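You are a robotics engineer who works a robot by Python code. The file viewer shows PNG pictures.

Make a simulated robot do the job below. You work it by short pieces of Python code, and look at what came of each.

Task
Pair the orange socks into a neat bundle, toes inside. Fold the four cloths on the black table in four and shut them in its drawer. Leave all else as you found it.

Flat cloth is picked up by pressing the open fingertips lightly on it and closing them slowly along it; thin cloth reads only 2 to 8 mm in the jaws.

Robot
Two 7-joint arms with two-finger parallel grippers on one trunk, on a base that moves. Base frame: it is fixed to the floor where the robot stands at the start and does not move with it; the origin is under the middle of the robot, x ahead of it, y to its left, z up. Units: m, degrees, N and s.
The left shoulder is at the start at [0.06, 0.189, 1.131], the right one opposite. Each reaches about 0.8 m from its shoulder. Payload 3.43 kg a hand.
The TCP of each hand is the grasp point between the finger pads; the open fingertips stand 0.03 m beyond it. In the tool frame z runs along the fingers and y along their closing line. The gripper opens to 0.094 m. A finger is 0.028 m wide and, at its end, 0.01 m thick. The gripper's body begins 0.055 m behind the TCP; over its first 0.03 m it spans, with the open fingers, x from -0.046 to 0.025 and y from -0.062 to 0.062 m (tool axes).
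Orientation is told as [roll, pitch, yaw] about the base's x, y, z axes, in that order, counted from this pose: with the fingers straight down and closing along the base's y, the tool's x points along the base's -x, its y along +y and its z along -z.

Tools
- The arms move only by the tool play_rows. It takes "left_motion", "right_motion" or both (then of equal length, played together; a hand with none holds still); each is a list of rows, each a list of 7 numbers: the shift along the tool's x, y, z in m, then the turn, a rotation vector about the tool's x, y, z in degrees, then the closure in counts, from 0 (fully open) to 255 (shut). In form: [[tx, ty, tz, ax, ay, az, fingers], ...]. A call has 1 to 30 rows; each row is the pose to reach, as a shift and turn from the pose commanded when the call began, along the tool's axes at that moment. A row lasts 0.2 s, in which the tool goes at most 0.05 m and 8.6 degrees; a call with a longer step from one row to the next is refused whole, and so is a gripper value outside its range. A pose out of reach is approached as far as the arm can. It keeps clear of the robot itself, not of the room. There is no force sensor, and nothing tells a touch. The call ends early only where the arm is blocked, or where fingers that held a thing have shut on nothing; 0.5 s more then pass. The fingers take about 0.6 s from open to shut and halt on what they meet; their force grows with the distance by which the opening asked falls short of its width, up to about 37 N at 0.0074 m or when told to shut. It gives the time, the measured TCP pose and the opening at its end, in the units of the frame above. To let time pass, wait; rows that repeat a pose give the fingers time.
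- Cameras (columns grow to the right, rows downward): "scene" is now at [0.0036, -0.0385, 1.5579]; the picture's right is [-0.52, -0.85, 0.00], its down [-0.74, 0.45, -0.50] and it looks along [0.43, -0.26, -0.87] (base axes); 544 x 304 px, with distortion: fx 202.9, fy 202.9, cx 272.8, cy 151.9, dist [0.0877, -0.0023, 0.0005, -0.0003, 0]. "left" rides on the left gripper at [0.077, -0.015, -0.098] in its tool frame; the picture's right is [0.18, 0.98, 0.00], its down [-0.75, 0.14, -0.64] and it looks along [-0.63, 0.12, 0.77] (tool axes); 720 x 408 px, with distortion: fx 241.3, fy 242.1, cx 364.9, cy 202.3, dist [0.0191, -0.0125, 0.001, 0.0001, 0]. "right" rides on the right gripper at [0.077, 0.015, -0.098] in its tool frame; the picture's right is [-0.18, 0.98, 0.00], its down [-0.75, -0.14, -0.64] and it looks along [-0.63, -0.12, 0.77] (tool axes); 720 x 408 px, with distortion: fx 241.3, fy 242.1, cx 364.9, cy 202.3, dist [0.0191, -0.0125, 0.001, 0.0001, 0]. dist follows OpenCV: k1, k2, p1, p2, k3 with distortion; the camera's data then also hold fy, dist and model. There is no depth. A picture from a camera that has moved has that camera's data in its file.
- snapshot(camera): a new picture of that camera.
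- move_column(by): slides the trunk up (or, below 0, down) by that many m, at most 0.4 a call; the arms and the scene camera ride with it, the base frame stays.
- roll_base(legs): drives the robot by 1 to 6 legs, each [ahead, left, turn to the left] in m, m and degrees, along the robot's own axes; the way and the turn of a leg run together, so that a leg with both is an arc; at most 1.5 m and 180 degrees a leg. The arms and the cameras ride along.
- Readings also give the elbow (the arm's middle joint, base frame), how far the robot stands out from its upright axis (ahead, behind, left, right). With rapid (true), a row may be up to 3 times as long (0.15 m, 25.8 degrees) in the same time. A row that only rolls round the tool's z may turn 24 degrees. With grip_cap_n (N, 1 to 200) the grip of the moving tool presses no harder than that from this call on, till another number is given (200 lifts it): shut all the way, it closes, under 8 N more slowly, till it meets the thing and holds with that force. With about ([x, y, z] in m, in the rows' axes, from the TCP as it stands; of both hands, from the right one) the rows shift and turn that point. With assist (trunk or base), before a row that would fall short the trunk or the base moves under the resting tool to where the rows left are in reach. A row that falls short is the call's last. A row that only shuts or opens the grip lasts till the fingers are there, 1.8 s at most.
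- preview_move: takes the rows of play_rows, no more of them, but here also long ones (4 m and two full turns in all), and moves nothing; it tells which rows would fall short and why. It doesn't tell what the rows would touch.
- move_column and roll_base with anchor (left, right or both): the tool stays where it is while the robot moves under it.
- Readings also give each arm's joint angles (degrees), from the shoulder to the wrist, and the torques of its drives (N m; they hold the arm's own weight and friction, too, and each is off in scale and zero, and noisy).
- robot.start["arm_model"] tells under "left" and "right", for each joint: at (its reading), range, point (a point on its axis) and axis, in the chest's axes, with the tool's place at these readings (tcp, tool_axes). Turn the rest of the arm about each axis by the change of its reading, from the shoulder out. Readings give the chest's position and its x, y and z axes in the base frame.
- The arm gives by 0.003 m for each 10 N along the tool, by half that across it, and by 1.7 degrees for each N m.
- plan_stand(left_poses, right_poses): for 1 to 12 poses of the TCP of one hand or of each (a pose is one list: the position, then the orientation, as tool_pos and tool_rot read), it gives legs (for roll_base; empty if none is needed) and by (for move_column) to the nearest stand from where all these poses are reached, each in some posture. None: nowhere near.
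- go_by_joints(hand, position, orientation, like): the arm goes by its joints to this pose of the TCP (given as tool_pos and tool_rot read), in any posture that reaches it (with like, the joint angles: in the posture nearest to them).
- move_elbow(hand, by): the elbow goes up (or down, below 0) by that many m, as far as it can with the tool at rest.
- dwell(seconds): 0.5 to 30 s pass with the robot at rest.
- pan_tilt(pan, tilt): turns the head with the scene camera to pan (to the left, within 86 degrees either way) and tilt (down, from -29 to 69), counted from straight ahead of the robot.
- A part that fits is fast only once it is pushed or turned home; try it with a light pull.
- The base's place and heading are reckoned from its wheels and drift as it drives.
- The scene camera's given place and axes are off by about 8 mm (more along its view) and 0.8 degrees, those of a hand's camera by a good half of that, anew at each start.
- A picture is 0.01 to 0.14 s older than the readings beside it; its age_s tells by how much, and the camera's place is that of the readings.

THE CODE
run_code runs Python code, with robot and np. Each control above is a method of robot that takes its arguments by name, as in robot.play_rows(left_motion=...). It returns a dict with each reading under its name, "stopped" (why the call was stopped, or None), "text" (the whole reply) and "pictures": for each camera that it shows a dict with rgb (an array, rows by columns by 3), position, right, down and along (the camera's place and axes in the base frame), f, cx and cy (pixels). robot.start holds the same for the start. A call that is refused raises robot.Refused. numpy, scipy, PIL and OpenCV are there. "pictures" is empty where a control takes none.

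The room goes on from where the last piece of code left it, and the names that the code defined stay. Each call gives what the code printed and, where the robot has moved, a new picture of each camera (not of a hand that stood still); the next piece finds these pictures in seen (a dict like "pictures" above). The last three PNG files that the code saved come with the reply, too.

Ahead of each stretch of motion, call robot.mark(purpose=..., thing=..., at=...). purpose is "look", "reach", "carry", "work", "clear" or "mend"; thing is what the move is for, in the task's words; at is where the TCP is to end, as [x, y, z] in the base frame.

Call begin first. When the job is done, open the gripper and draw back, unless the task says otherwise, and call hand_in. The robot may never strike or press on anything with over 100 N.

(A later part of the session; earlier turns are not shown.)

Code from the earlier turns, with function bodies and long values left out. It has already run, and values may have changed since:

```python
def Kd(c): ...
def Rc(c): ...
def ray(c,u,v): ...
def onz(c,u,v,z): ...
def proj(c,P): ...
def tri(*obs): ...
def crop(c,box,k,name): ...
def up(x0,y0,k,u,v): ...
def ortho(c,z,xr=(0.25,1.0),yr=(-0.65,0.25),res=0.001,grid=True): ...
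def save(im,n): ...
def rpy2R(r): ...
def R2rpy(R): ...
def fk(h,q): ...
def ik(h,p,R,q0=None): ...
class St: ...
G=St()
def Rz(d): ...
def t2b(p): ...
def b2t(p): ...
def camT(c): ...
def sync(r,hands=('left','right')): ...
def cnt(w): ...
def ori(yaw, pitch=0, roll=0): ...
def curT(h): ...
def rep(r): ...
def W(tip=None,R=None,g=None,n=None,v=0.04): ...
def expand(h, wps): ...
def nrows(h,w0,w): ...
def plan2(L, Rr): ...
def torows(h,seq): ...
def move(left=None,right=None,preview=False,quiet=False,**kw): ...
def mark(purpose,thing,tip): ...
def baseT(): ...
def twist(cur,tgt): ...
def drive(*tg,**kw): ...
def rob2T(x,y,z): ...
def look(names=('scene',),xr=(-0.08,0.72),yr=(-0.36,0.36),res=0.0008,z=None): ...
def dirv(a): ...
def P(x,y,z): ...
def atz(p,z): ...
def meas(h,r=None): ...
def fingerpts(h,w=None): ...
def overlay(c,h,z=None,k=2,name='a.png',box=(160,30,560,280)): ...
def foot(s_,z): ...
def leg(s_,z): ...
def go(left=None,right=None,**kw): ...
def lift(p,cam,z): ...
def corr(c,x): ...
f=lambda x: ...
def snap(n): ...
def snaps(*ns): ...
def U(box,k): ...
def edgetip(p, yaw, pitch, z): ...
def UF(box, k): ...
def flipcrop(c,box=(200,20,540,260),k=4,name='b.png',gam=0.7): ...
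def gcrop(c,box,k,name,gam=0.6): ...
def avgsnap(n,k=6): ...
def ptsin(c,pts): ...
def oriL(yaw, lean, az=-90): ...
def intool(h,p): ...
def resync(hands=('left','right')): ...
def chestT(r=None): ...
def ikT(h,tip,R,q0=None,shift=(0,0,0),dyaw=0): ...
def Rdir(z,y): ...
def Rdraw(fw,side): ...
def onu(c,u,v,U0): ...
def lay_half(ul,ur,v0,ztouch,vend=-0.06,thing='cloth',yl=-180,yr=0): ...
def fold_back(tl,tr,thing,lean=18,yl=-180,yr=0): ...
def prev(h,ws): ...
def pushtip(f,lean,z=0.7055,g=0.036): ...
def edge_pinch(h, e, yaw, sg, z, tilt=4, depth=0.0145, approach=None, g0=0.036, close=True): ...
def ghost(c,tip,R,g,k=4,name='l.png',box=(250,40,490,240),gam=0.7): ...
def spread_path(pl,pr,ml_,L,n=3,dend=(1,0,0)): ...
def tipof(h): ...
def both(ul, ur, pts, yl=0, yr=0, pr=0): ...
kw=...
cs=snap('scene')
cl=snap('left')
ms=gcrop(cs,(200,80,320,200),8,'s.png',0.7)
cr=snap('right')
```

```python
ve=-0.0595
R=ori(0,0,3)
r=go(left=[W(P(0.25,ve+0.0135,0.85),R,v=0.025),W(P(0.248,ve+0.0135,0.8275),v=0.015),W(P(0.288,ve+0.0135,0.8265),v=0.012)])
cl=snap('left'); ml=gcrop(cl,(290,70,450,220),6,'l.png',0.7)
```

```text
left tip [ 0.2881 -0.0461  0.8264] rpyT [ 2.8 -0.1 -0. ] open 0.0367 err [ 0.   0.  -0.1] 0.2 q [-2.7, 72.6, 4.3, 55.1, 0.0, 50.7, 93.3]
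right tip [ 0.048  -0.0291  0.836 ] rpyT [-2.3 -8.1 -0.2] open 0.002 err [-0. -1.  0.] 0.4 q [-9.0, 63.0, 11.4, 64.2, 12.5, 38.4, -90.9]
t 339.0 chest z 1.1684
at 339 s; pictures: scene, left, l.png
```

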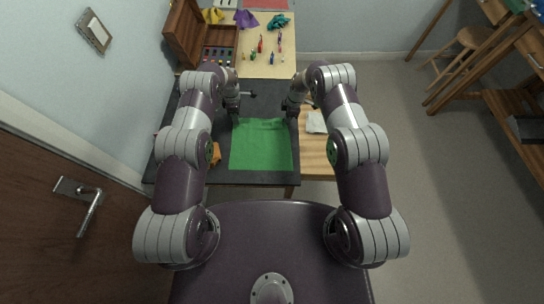

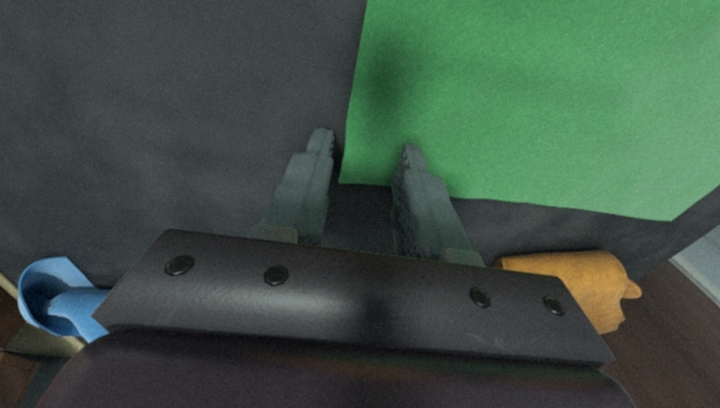

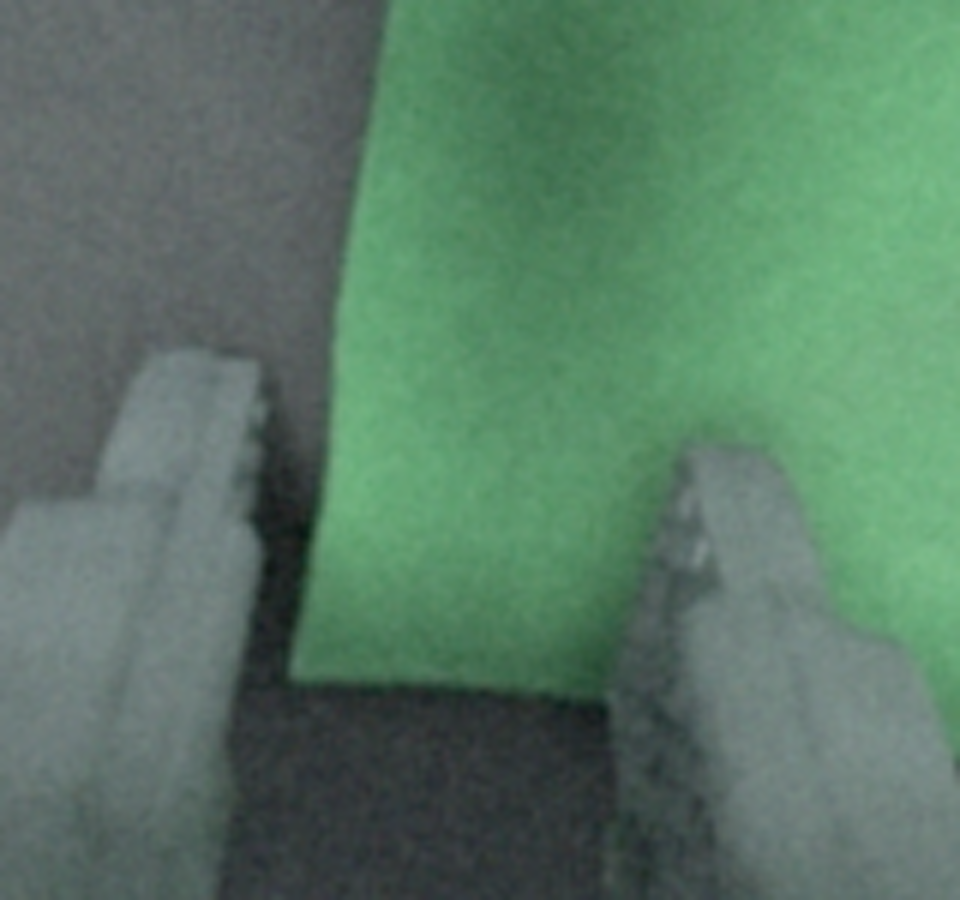

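```python
print(onz(cl,*ml(290,682),0.8265))
t=P(0.288,-0.0445,0.822)
r=go(left=[W(t,v=0.01),W(t+[0,0.011,0],g=0.014,n=4),W(t+[0,0.017,0],g=0,n=2)])
cl=snap('left'); ml=gcrop(cl,(290,70,450,220),6,'l0.png',0.7)
mark('work','green cloth',P(0.289,0.19,0.835))
r=go(left=[W(P(0.288,-0.015,0.862),ori(0,0,0),v=0.018),W(P(0.288,0.03,0.91),ori(0,0,-6),v=0.022),W(P(0.288,0.09,0.925),ori(0,0,-12),v=0.022),W(P(0.288,0.14,0.905),ori(0,0,-15),v=0.022),W(P(0.288,0.175,0.868),v=0.02)],
     right=[W(P(0.044,-0.015,0.868),ori(0,6,-2),v=0.018),W(P(0.04,0.032,0.912),ori(0,6,-6),v=0.022),W(P(0.038,0.095,0.927),ori(0,6,-12),v=0.022),W(P(0.038,0.148,0.907),ori(0,6,-15),v=0.022),W(P(0.038,0.185,0.87),v=0.02)])
cs=snap('scene'); cl=snap('left'); cr=snap('right')
ms=gcrop(cs,(200,80,320,200),8,'s.png',0.7)
```

```text
[ 0.30817582 -0.06046132  0.8265    ]
left tip [ 0.288  -0.028   0.8242] rpyT [ 2.7 -0.3 -0.1] open 0.0024 err [-0.2 -0.3  2.2] 0.4 q [-2.8, 68.1, 7.4, 61.3, -0.1, 45.8, 93.5]
right tip [ 0.0477 -0.0289  0.836 ] rpyT [-2.3 -8.2 -0.2] open 0.0018 err [-0.4 -0.8  0. ] 0.4 q [-9.0, 63.0, 11.4, 64.1, 12.5, 38.5, -90.9]
t 340.8 chest z 1.1685
left tip [0.288  0.1763 0.8678] rpyT [-14.9   0.1  -0.4] open 0.0022 err [ 0.1  1.3 -0.2] 0.4 q [-6.3, -9.7, 80.0, 92.5, -34.0, 2.9, 130.3]
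right tip [0.0392 0.1859 0.8697] rpyT [-15.3  -6.   -0. ] open 0.002 err [ 1.2  1.  -0.3] 0.3 q [-18.0, -9.4, 80.0, 91.8, 41.2, 1.5, -112.9]
t 344.2 chest z 1.1657
at 344 s; pictures: scene, right, left, l0.png, s.png
```

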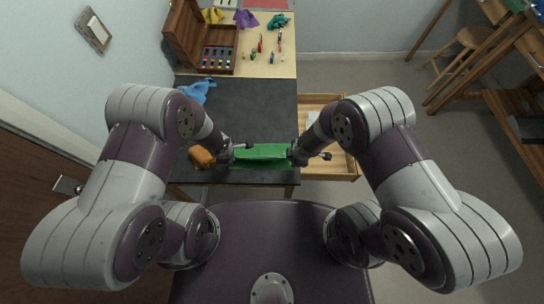

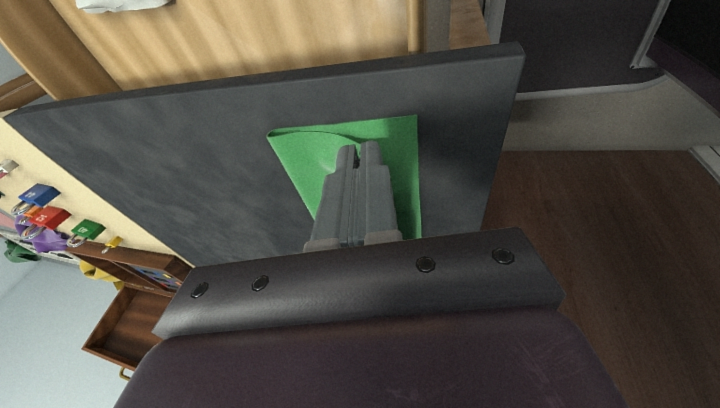

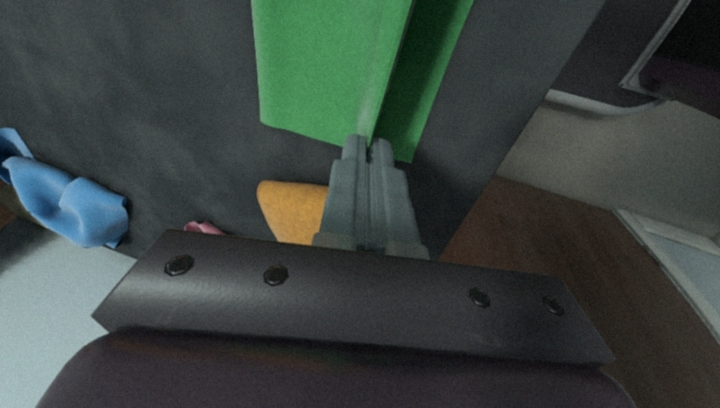

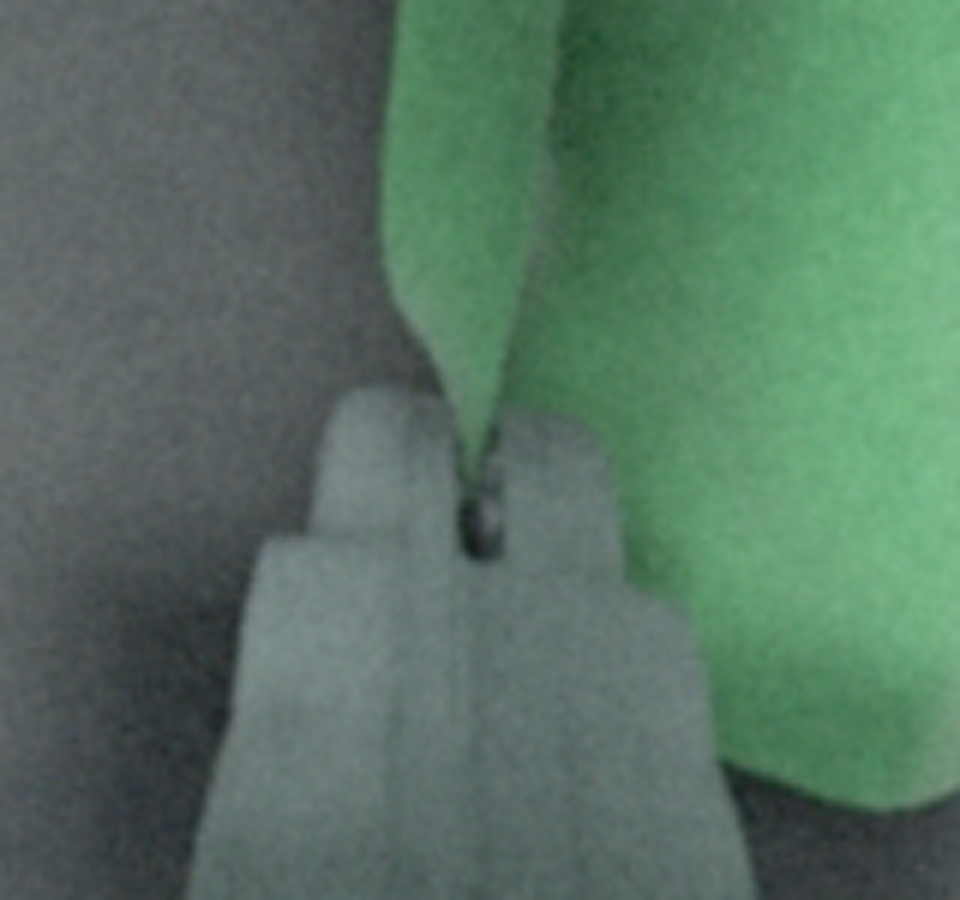

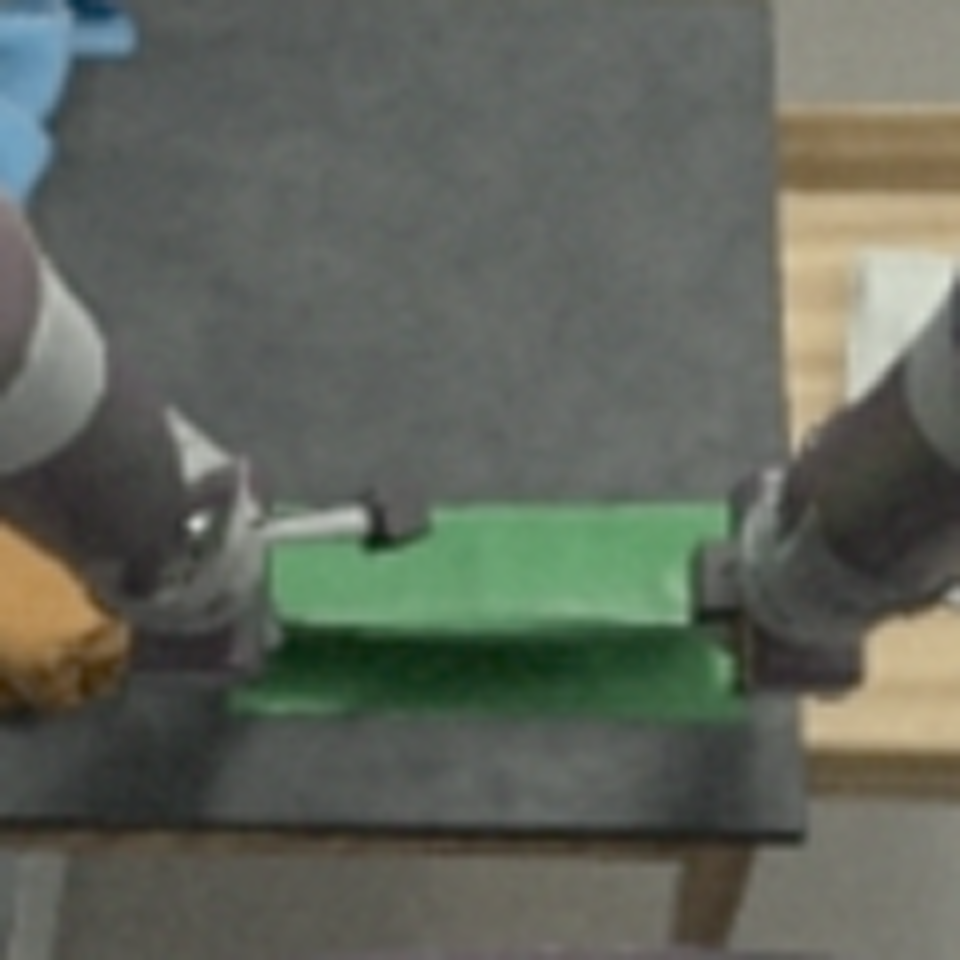

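```python
kl=onz(cl,412,162,0.824); kr=onz(cr,417,115,0.824); print(kl,kr, 'fold',onz(cl,261,123,0.828),onz(cr,267,133,0.828))
gcrop(cr,(250,90,450,230),5,'r.png',0.7); gcrop(cl,(240,60,450,200),5,'l.png',0.7)
```

```text
[0.30222372 0.20600073 0.824     ] [0.03168581 0.21145597 0.824     ] fold [0.30473927 0.07966751 0.828     ] [0.03516359 0.08758929 0.828     ]
at 344 s; pictures: r.png, l.png
```

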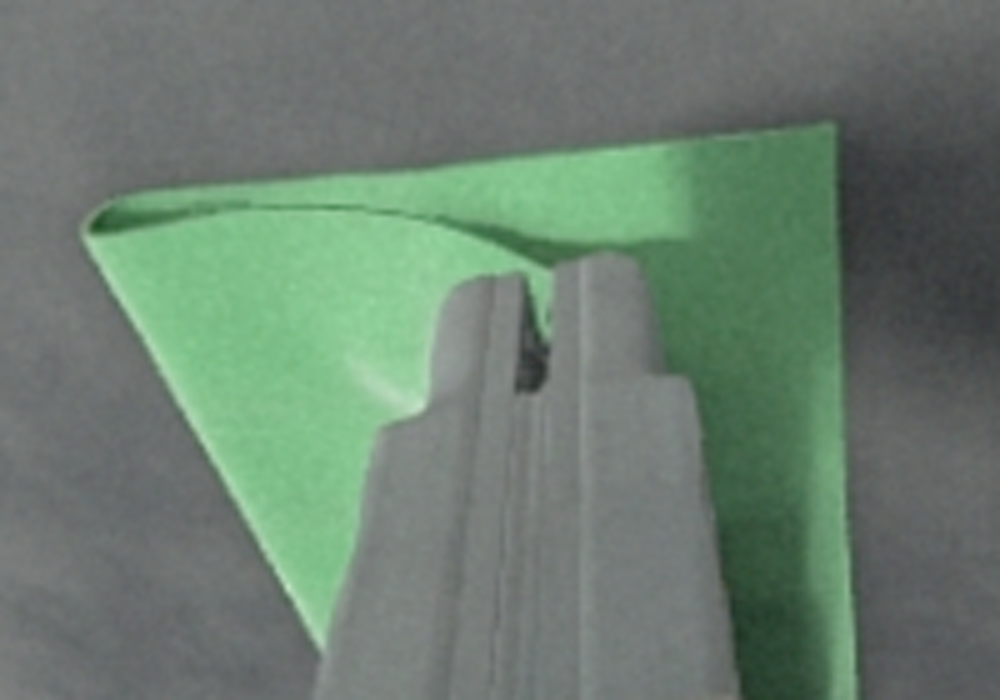

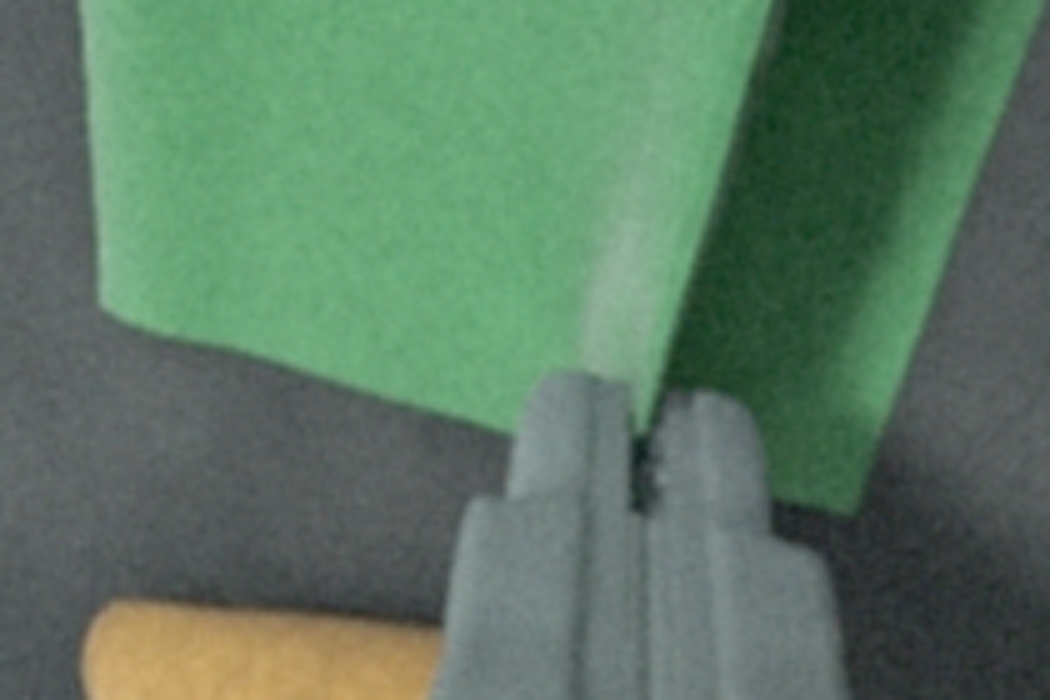

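```python
r=go(left=[W(P(0.286,0.187,0.834),v=0.012)],right=[W(P(0.038,0.197,0.834),v=0.012)])
mark('clear','green cloth',P(0.29,0.2,0.9))
r=go(left=[W(P(0.286,0.199,0.837),g=0.028,n=3),W(P(0.288,0.204,0.87),v=0.02),W(P(0.28,0.17,0.94),ori(-15,0,-10),g=0.036,v=0.035)],
     right=[W(P(0.038,0.209,0.837),g=0.028,n=3),W(P(0.036,0.214,0.87),v=0.02),W(P(0.04,0.17,0.92),ori(-40,4,-6),g=0.036,v=0.035)])
cs=snap('scene'); cl=snap('left'); cr=snap('right')
ms=gcrop(cs,(200,110,320,200),8,'s.png',0.7)
save(ortho(cl,0.826,xr=(0.1,0.38),yr=(0.0,0.28),res=0.0004),'l.png')
save(ortho(cr,0.826,xr=(-0.02,0.25),yr=(0.0,0.28),res=0.0004),'r.png')
```

```text
left tip [0.2855 0.1886 0.8339] rpyT [-14.8   0.   -0.3] open 0.0022 err [-0.4  1.5 -0.1] 0.4 q [-7.3, -13.3, 93.3, 83.6, -47.5, 2.6, 144.8]
right tip [0.0393 0.1973 0.8344] rpyT [-15.2  -6.1   0. ] open 0.002 err [1.3 0.4 0.4] 0.2 q [-18.8, -12.8, 93.7, 82.3, 59.8, 1.0, -130.7]
t 345.6 chest z 1.1632
11 rows; left hand would fall short: row 11 (row 11: joint 4, 7 at its end (1 is at the shoulder); short by 0.006 m and 1.0 degrees; another posture of the arm reaches the last pose; with assist the robot looks for a place from which the rows are in reach)
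right hand would fall short: row 11 (row 11: joint 7 at its end (1 is at the shoulder); short by 0.006 m and 3.0 degrees; another posture of the arm reaches the last pose; with assist the robot looks for a place from which the rows are in reach)
Traceback (most recent call last):
  File "code136", line 3, in <module>
    r=go(left=[W(P(0.286,0.199,0.837),g=0.028,n=3),W(P(0.288,0.204,0.87),v=0.02),W(P(0.28,0.17,0.94),ori(-15,0,-10),g=0.036,v=0.035)],
  File "code22", line 12, in go
    print(N,'rows;',pr['text'][:900]); raise RuntimeError('preview failed, nothing moved')
                                       ^^^^^^^^^^^^^^^^^^^^^^^^^^^^^^^^^^^^^^^^^^^^^^^^^^^
RuntimeError: preview failed, nothing moved
at 346 s; pictures: scene, right, left
```

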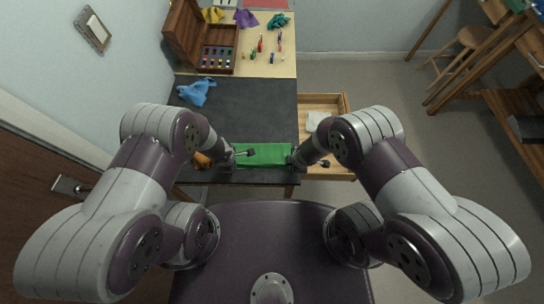

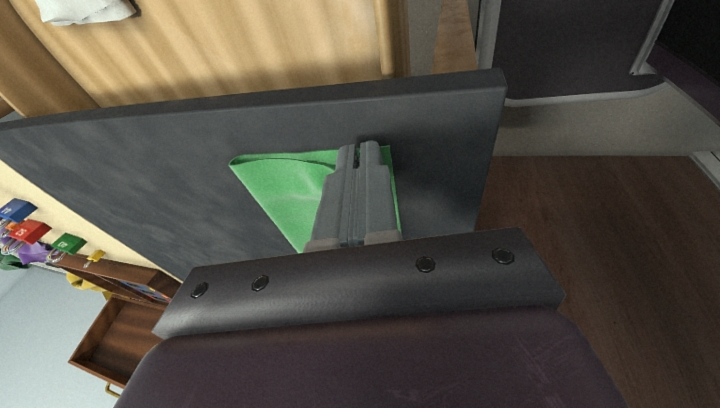

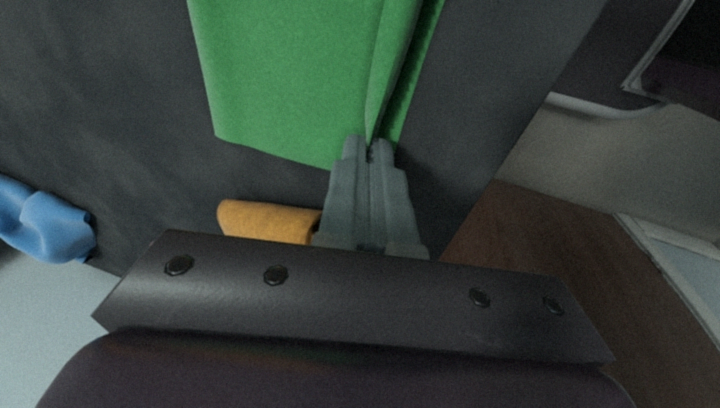

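```python
L=[W(P(0.286,0.199,0.837),ori(0,0,-10),g=0.028,n=3),W(P(0.288,0.202,0.87),ori(0,0,0),v=0.02),W(P(0.28,0.15,0.94),ori(-15,0,0),g=0.036,v=0.035)]
R_=[W(P(0.038,0.209,0.837),ori(0,4,-10),g=0.028,n=3),W(P(0.036,0.212,0.87),ori(0,2,0),v=0.02),W(P(0.04,0.15,0.92),ori(-30,0,0),g=0.036,v=0.035)]
print(prev('left',L),prev('right',R_))
r=go(left=L,right=R_)
cs=snap('scene'); cl=snap('left'); cr=snap('right')
ms=gcrop(cs,(200,110,320,200),8,'s.png',0.7)
save(ortho(cl,0.826,xr=(0.1,0.38),yr=(0.0,0.28),res=0.0004),'l.png')
save(ortho(cr,0.826,xr=(-0.02,0.25),yr=(0.0,0.28),res=0.0004),'r.png')
```

```text
every row is in reach every row is in reach
left tip [0.2803 0.1509 0.9406] rpyT [  0.   -0.2 -15.1] open 0.0363 err [0.2 1.  0.6] 0.2 q [-6.1, 11.0, 37.8, 102.7, -0.6, 28.4, 82.1]
right tip [0.04   0.1497 0.9202] rpyT [ -0.2  -0.1 -30.3] open 0.037 err [ 0.  -0.2  0.2] 0.4 q [-17.2, 38.9, -3.5, 123.7, -0.3, 20.6, -42.9]
t 348.8 chest z 1.1632
at 349 s; pictures: scene, right, left, s.png, l.png, r.png
```

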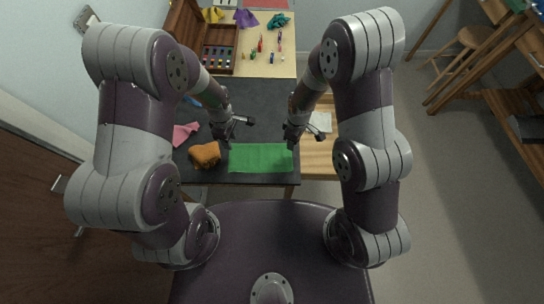

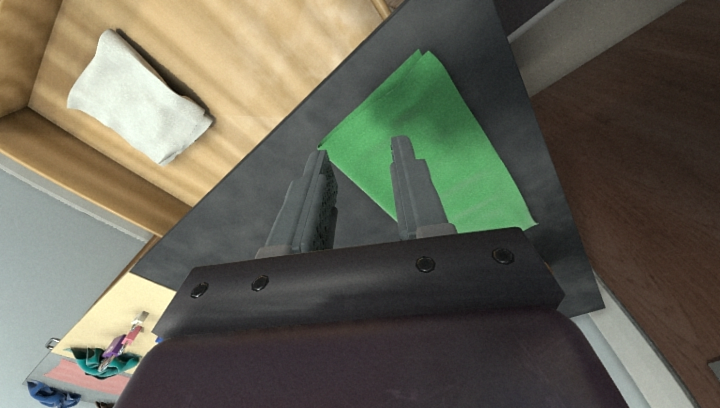

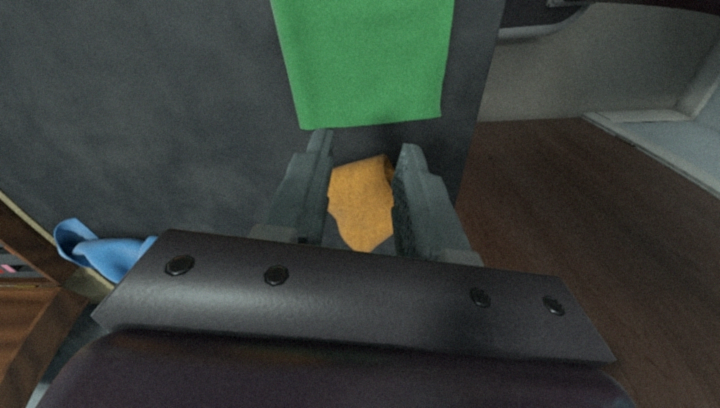

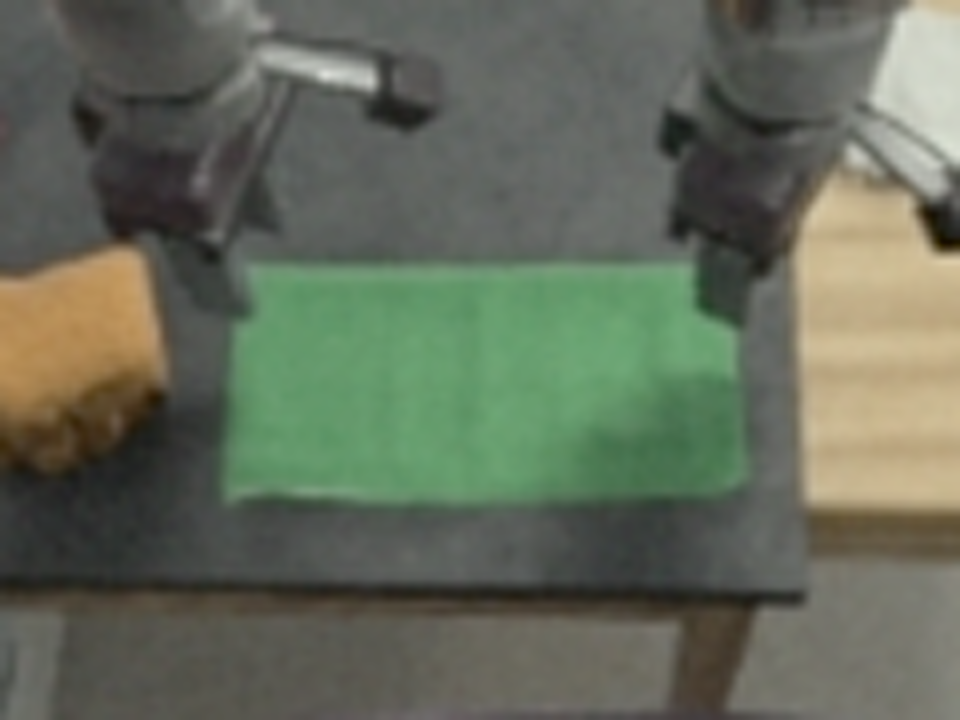

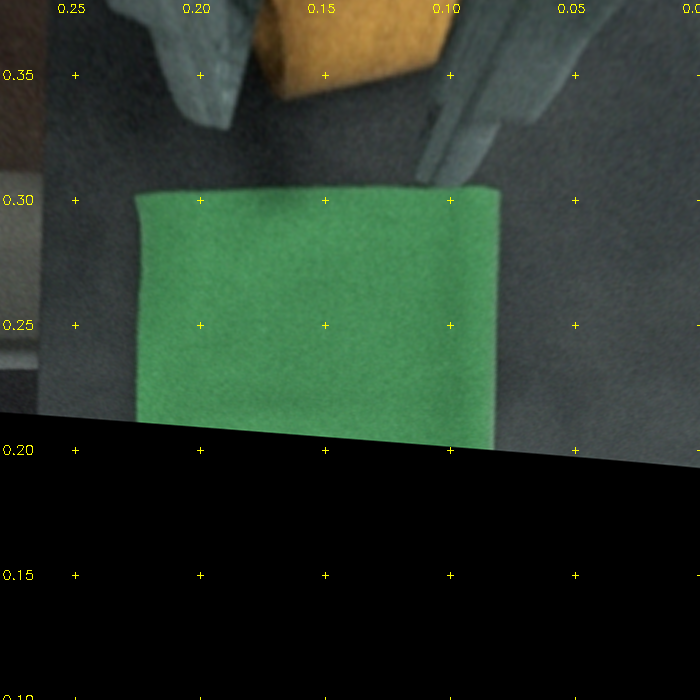

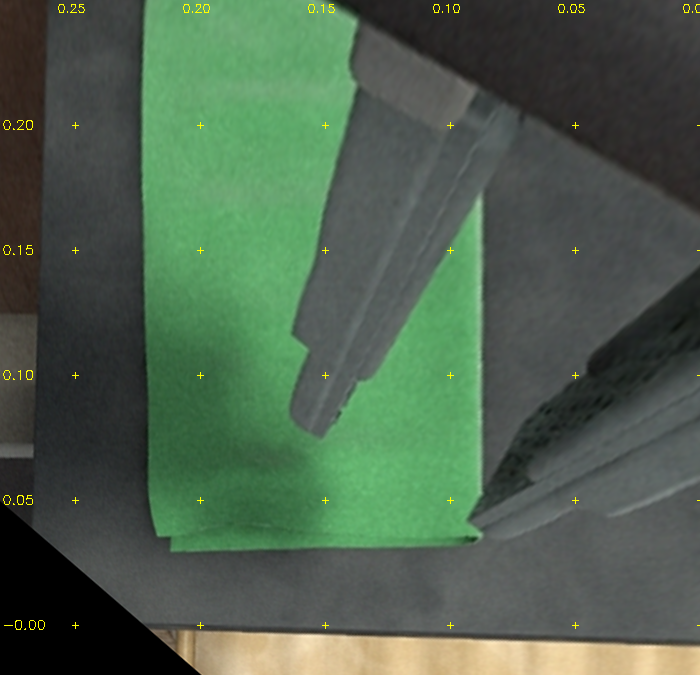

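```python
e=P(0.031,0.162,0)
ws=edge_pinch('right',e,-90,1,0.8215,tilt=4,approach=[W(P(0.045,0.162,0.865),ori(-90,0,4),g=0.036,v=0.03)])
mark('reach','green cloth',ws[1]['tip'])
r=go(right=ws,left=[W(P(0.47,0.06,0.95),ori(-75,5),g=0.036,v=0.03)])
print(G.last['left_elbow'])
cr=snap('right'); cl=snap('left'); cs=snap('scene')
gcrop(cr,(250,0,550,260),3.5,'r.png',0.7)
ml=gcrop(cl,(280,0,620,240),3,'l.png',0.7)
```

```text
left tip [0.4702 0.0604 0.9503] rpyT [  0.1  -5.1 -75.1] open 0.0363 err [0.1 0.4 0.3] 0.2 q [20.6, 26.4, 29.3, 83.0, 0.5, 36.1, -5.5]
right tip [0.0637 0.1607 0.8224] rpyT [  3.9  -0.  -90.1] open 0.0071 err [ 1.2 -1.3  0.9] 0.1 q [-18.8, 49.9, 7.6, 115.5, 33.1, 6.8, -14.7]
t 352.6 chest z 1.1632
[0.702, 0.164, 1.3668]
at 353 s; pictures: scene, right, left, r.png, l.png
```

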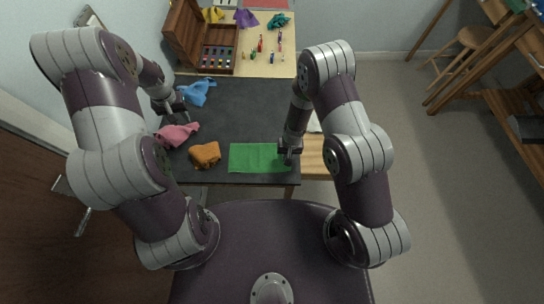

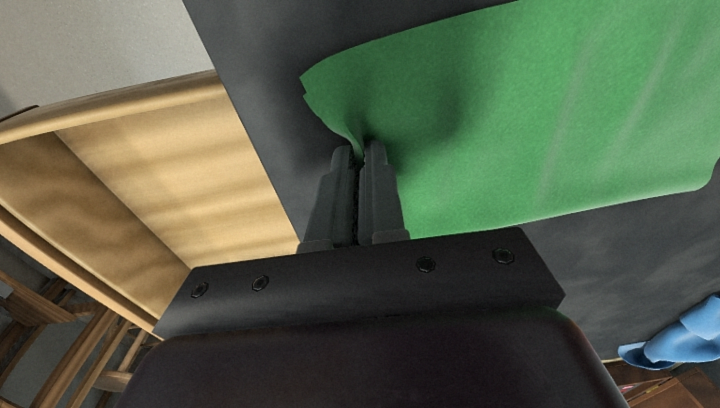

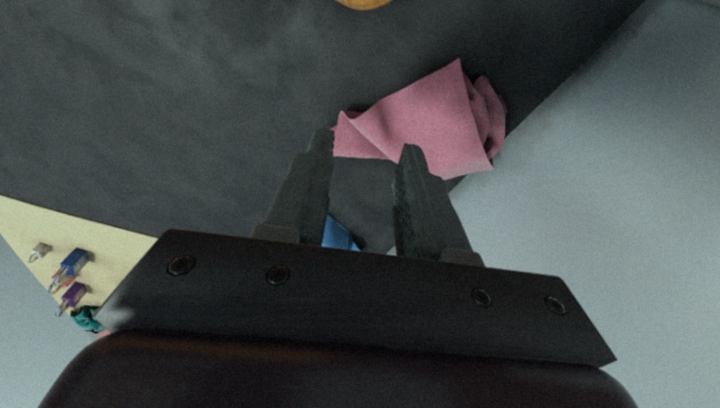

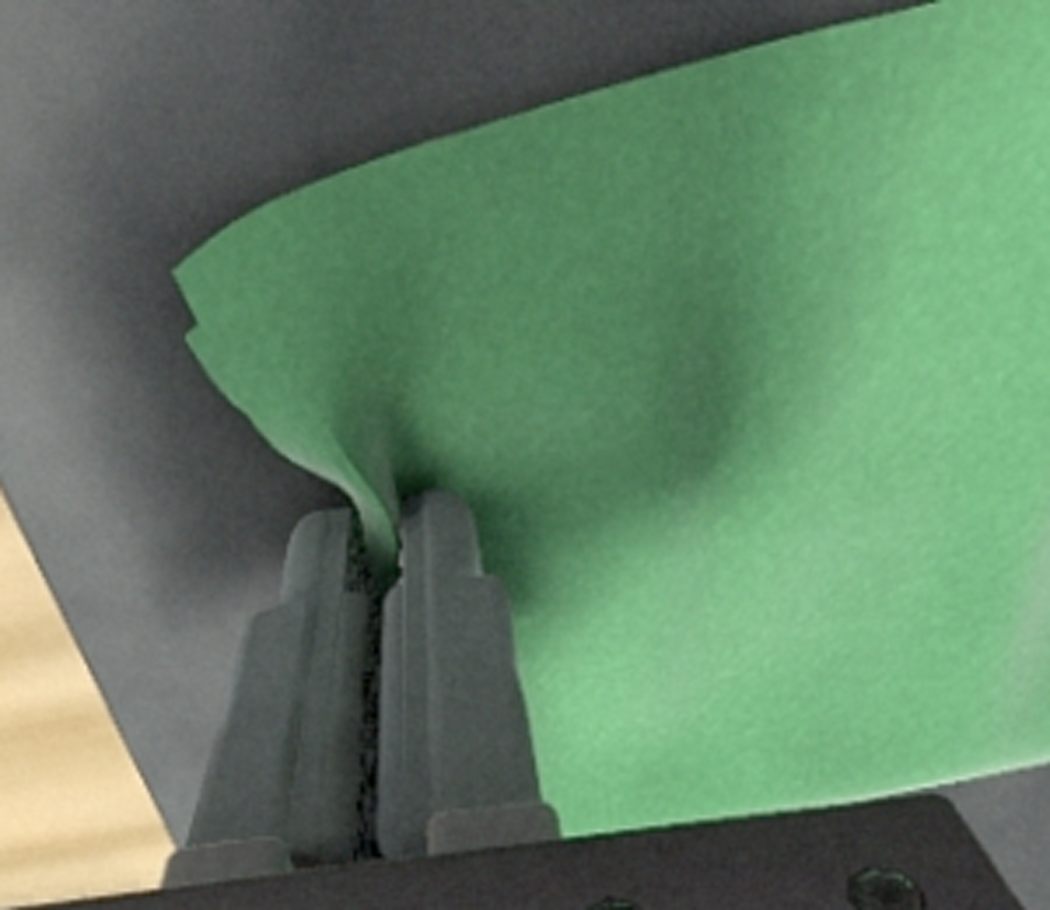

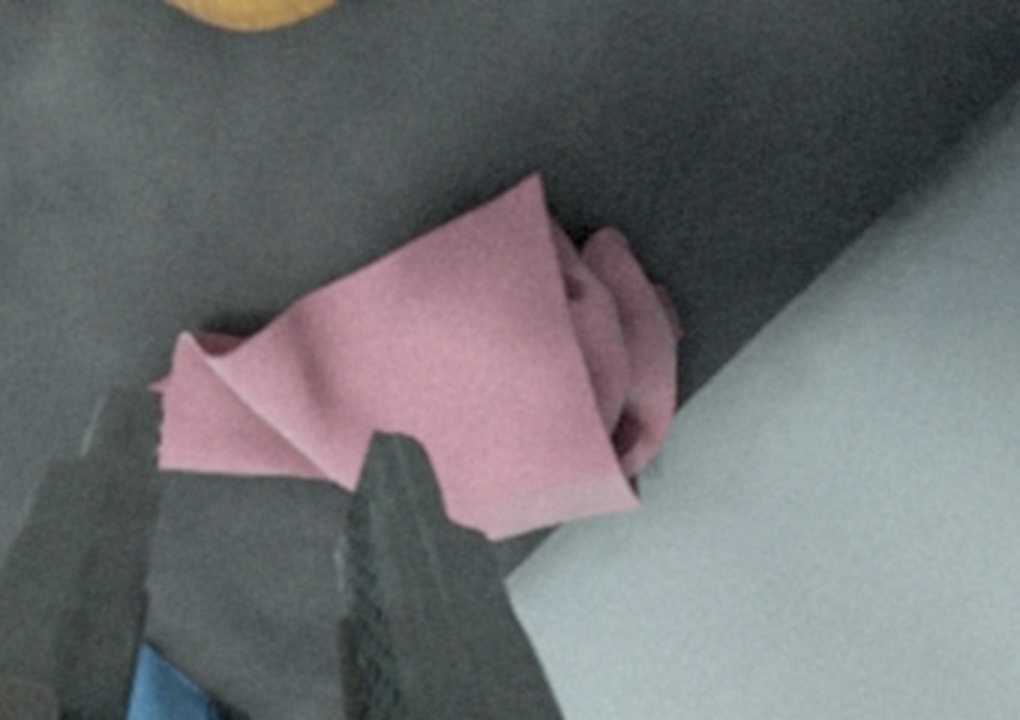

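```python
def fold2(v,ustart,uend,thing,stop=True,dv=0.0):
    mark('work',thing,P(uend,v+dv,0.838))
    L=uend-ustart
    ws=[W(P(ustart+0.10*L,v+0.1*dv,0.865),ori(-90,0,4),v=0.02),W(P(ustart+0.36*L,v+0.36*dv,0.905),ori(-90,0,4),v=0.022),W(P(ustart+0.62*L,v+0.62*dv,0.908),ori(-90,0,2),v=0.022),W(P(ustart+0.85*L,v+0.85*dv,0.874),ori(-90,0,0),v=0.018)]
    return go(right=ws)
r=fold2(0.161,0.064,0.277,'green cloth',dv=-0.004)
cr=snap('right'); cs=snap('scene')
mr=gcrop(cr,(150,0,500,260),3,'r.png',0.7)
ms=gcrop(cs,(200,110,320,200),8,'s.png',0.7)
```

```text
left tip [0.4703 0.0603 0.9503] rpyT [  0.1  -5.1 -75.1] open 0.0363 err [0.2 0.4 0.3] 0.2 q [20.5, 26.3, 29.3, 83.1, 0.5, 36.1, -5.4]
right tip [0.2454 0.1554 0.8745] rpyT [  0.1  -0.1 -90.4] open 0.0071 err [ 0.3 -2.1  0.5] 0.4 q [-43.3, 57.1, -6.7, 98.5, -0.1, 30.8, 43.1]
t 356.6 chest z 1.1632
at 357 s; pictures: scene, right, r.png, s.png
```

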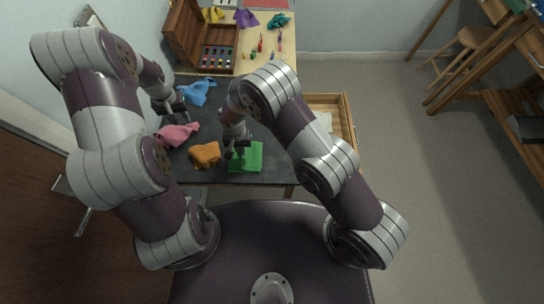

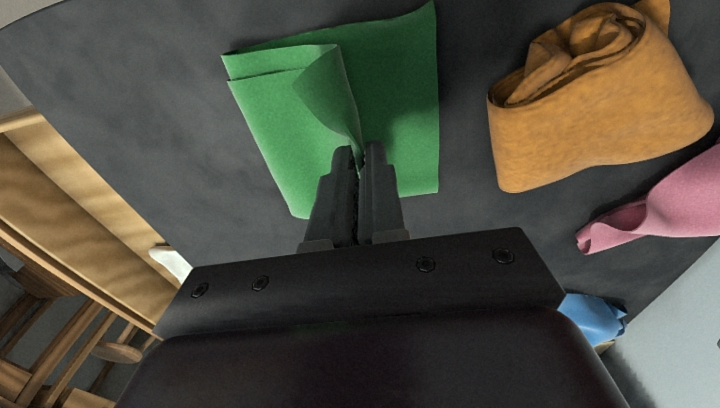

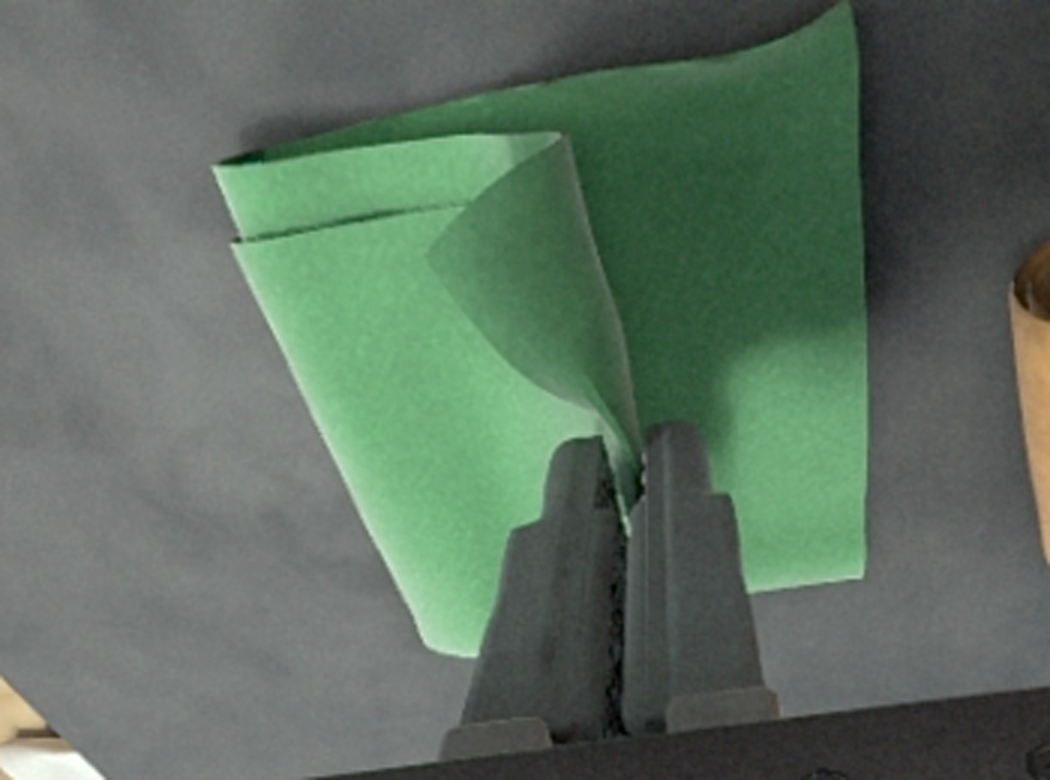

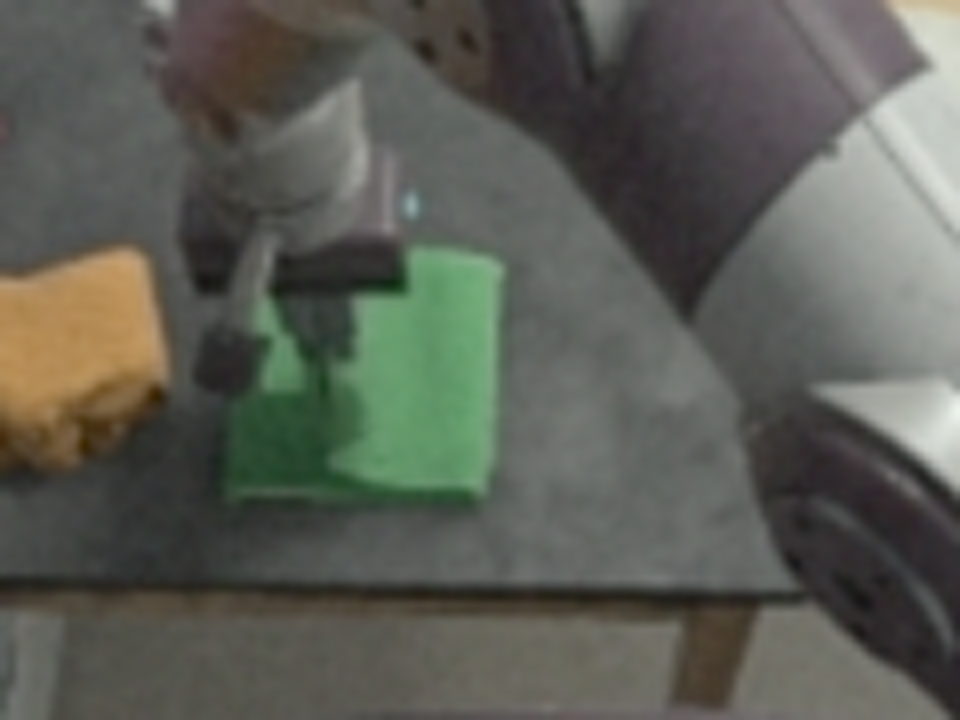

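```python
print(onz(cr,*mr(863,577),0.826),onz(cr,*mr(850,3),0.83),'fold',onz(cr,*mr(215,165),0.832),onz(cr,*mr(425,645),0.832))
r=go(right=[W(P(0.273,0.161,0.838),ori(-90,0,-3),v=0.014)])
mark('reach','green cloth',P(0.18,0.15,0.87))
r=go(right=[W(P(0.286,0.161,0.84),g=0.03,n=3),W(P(0.295,0.16,0.878),ori(-90,0,0),v=0.018),W(P(0.20,0.152,0.885),ori(-90,0,3),g=0.036,v=0.03)])
cr=snap('right'); cs=snap('scene')
mr=gcrop(cr,(250,0,600,260),3,'r.png',0.7)
save(ortho(cr,0.829,xr=(0.12,0.36),yr=(0.03,0.27),res=0.0003),'s.png')
```

```text
[0.29893707 0.08491804 0.826     ] [0.29568283 0.2231779  0.83      ] fold [0.16853455 0.22219084 0.832     ] [0.15932404 0.08885538 0.832     ]
left tip [0.4704 0.0603 0.9502] rpyT [  0.1  -5.1 -75.1] open 0.0363 err [0.3 0.3 0.2] 0.2 q [20.5, 26.3, 29.4, 83.1, 0.5, 36.1, -5.3]
right tip [0.2737 0.159  0.8377] rpyT [ -3.1  -0.2 -90.4] open 0.0071 err [ 0.8 -1.9 -0.3] 0.5 q [-47.3, 65.6, -7.1, 88.8, -4.0, 34.8, 50.4]
t 357.9 chest z 1.1634
left tip [0.4702 0.0604 0.9503] rpyT [  0.1  -5.1 -75.1] open 0.0363 err [0.1 0.4 0.3] 0.2 q [20.6, 26.4, 29.3, 83.0, 0.6, 36.1, -5.5]
right tip [0.2    0.1504 0.8855] rpyT [  3.1   0.  -90.4] open 0.0361 err [-0.1 -1.6  0.5] 0.4 q [-37.0, 50.2, -2.8, 105.8, 5.8, 24.9, 31.5]
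t 360.3 chest z 1.1631
at 360 s; pictures: scene, right, r.png, s.png
```

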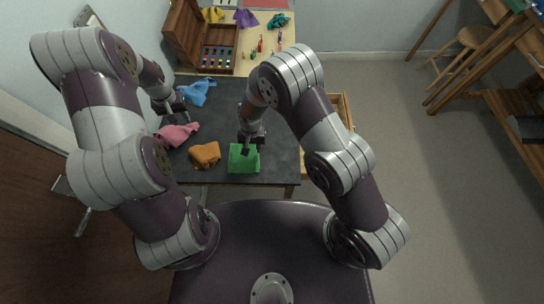

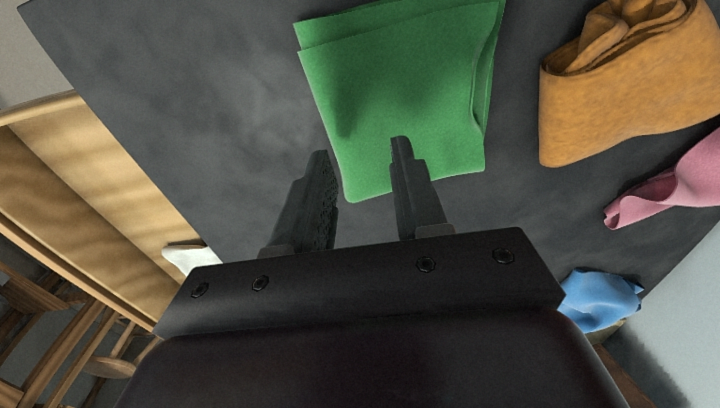

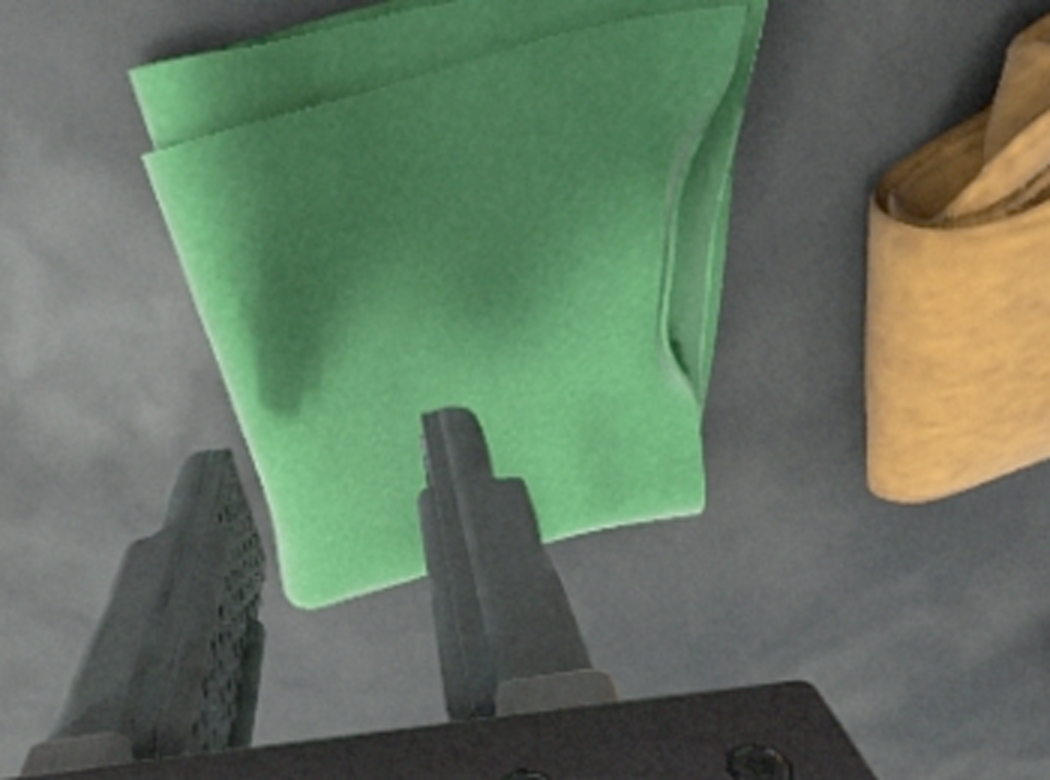

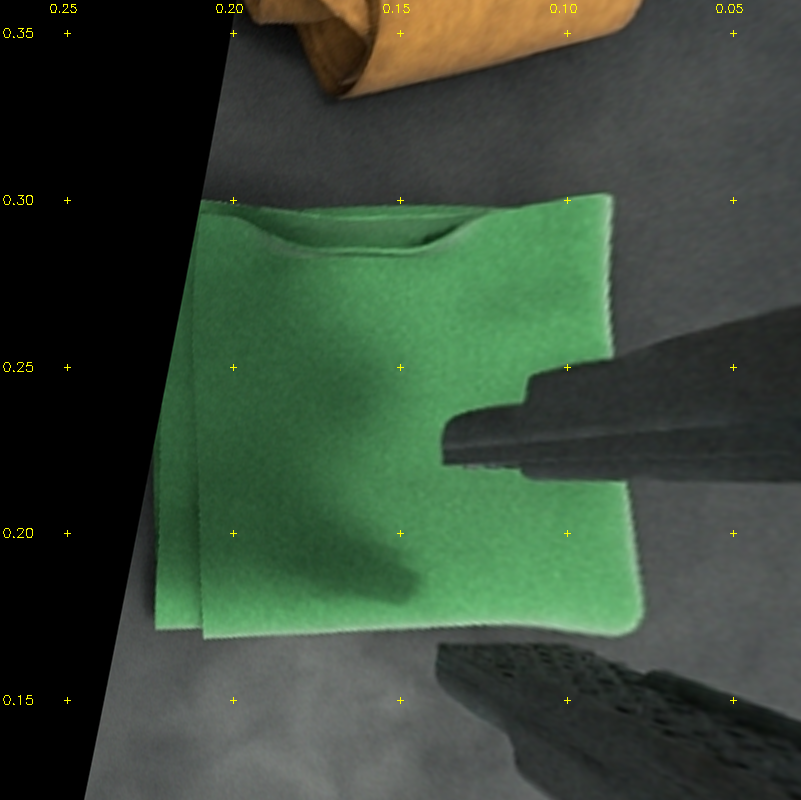

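```python
e=P(0.1715,0.151,0)
ws=edge_pinch('right',e,-90,1,0.8235,tilt=5,approach=[W(P(0.186,0.151,0.852),ori(-90,0,5),g=0.036,v=0.02)])
r=go(right=ws)
cr=snap('right'); gcrop(cr,(250,0,600,260),3,'r0.png',0.7)
mark('carry','green cloth',P(-0.133,0.0,0.87))
r=go(right=[W(P(0.215,0.148,0.88),ori(-92,0,2),v=0.02),W(P(0.21,0.13,0.96),ori(-100,0,0),v=0.028),W(P(0.14,0.08,0.99),oriL(-125,4,-90),v=0.035),W(P(-0.03,0.02,0.985),oriL(-165,10,-90),v=0.04),W(P(-0.125,-0.012,0.94),ori(-182,0,14),v=0.035),W(P(-0.131,-0.015,0.875),ori(-182,0,14),v=0.025)])
cr=snap('right'); cs=snap('scene')
mr=gcrop(cr,(220,0,500,230),4,'r.png',0.7)
m=gcrop(cs,(295,95,355,165),14,'s.png',0.8)
```

```text
left tip [0.4703 0.0603 0.9503] rpyT [  0.1  -5.1 -75.1] open 0.0363 err [0.2 0.4 0.3] 0.2 q [20.5, 26.4, 29.3, 83.0, 0.5, 36.1, -5.5]
right tip [0.2035 0.149  0.8241] rpyT [  5.   -0.1 -90.3] open 0.0088 err [ 0.5 -1.9  0.6] 0.3 q [-36.4, 57.8, 0.7, 101.5, 13.4, 17.4, 23.3]
t 362.8 chest z 1.1631
left tip [0.4696 0.0602 0.9506] rpyT [  0.1  -5.1 -75.1] open 0.0363 err [-0.4  0.2  0.6] 0.2 q [20.6, 26.3, 29.4, 83.1, 0.6, 36.0, -5.5]
right tip [-0.1324 -0.0151  0.8748] rpyT [ 13.9   0.  177.7] open 0.0032 err [-1.4 -0.1 -0.2] 0.3 q [8.5, 54.0, 1.6, 93.3, 5.6, 17.2, 78.1]
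t 368.0 chest z 1.1634
at 368 s; pictures: scene, right, r0.png, r.png, s.png
```

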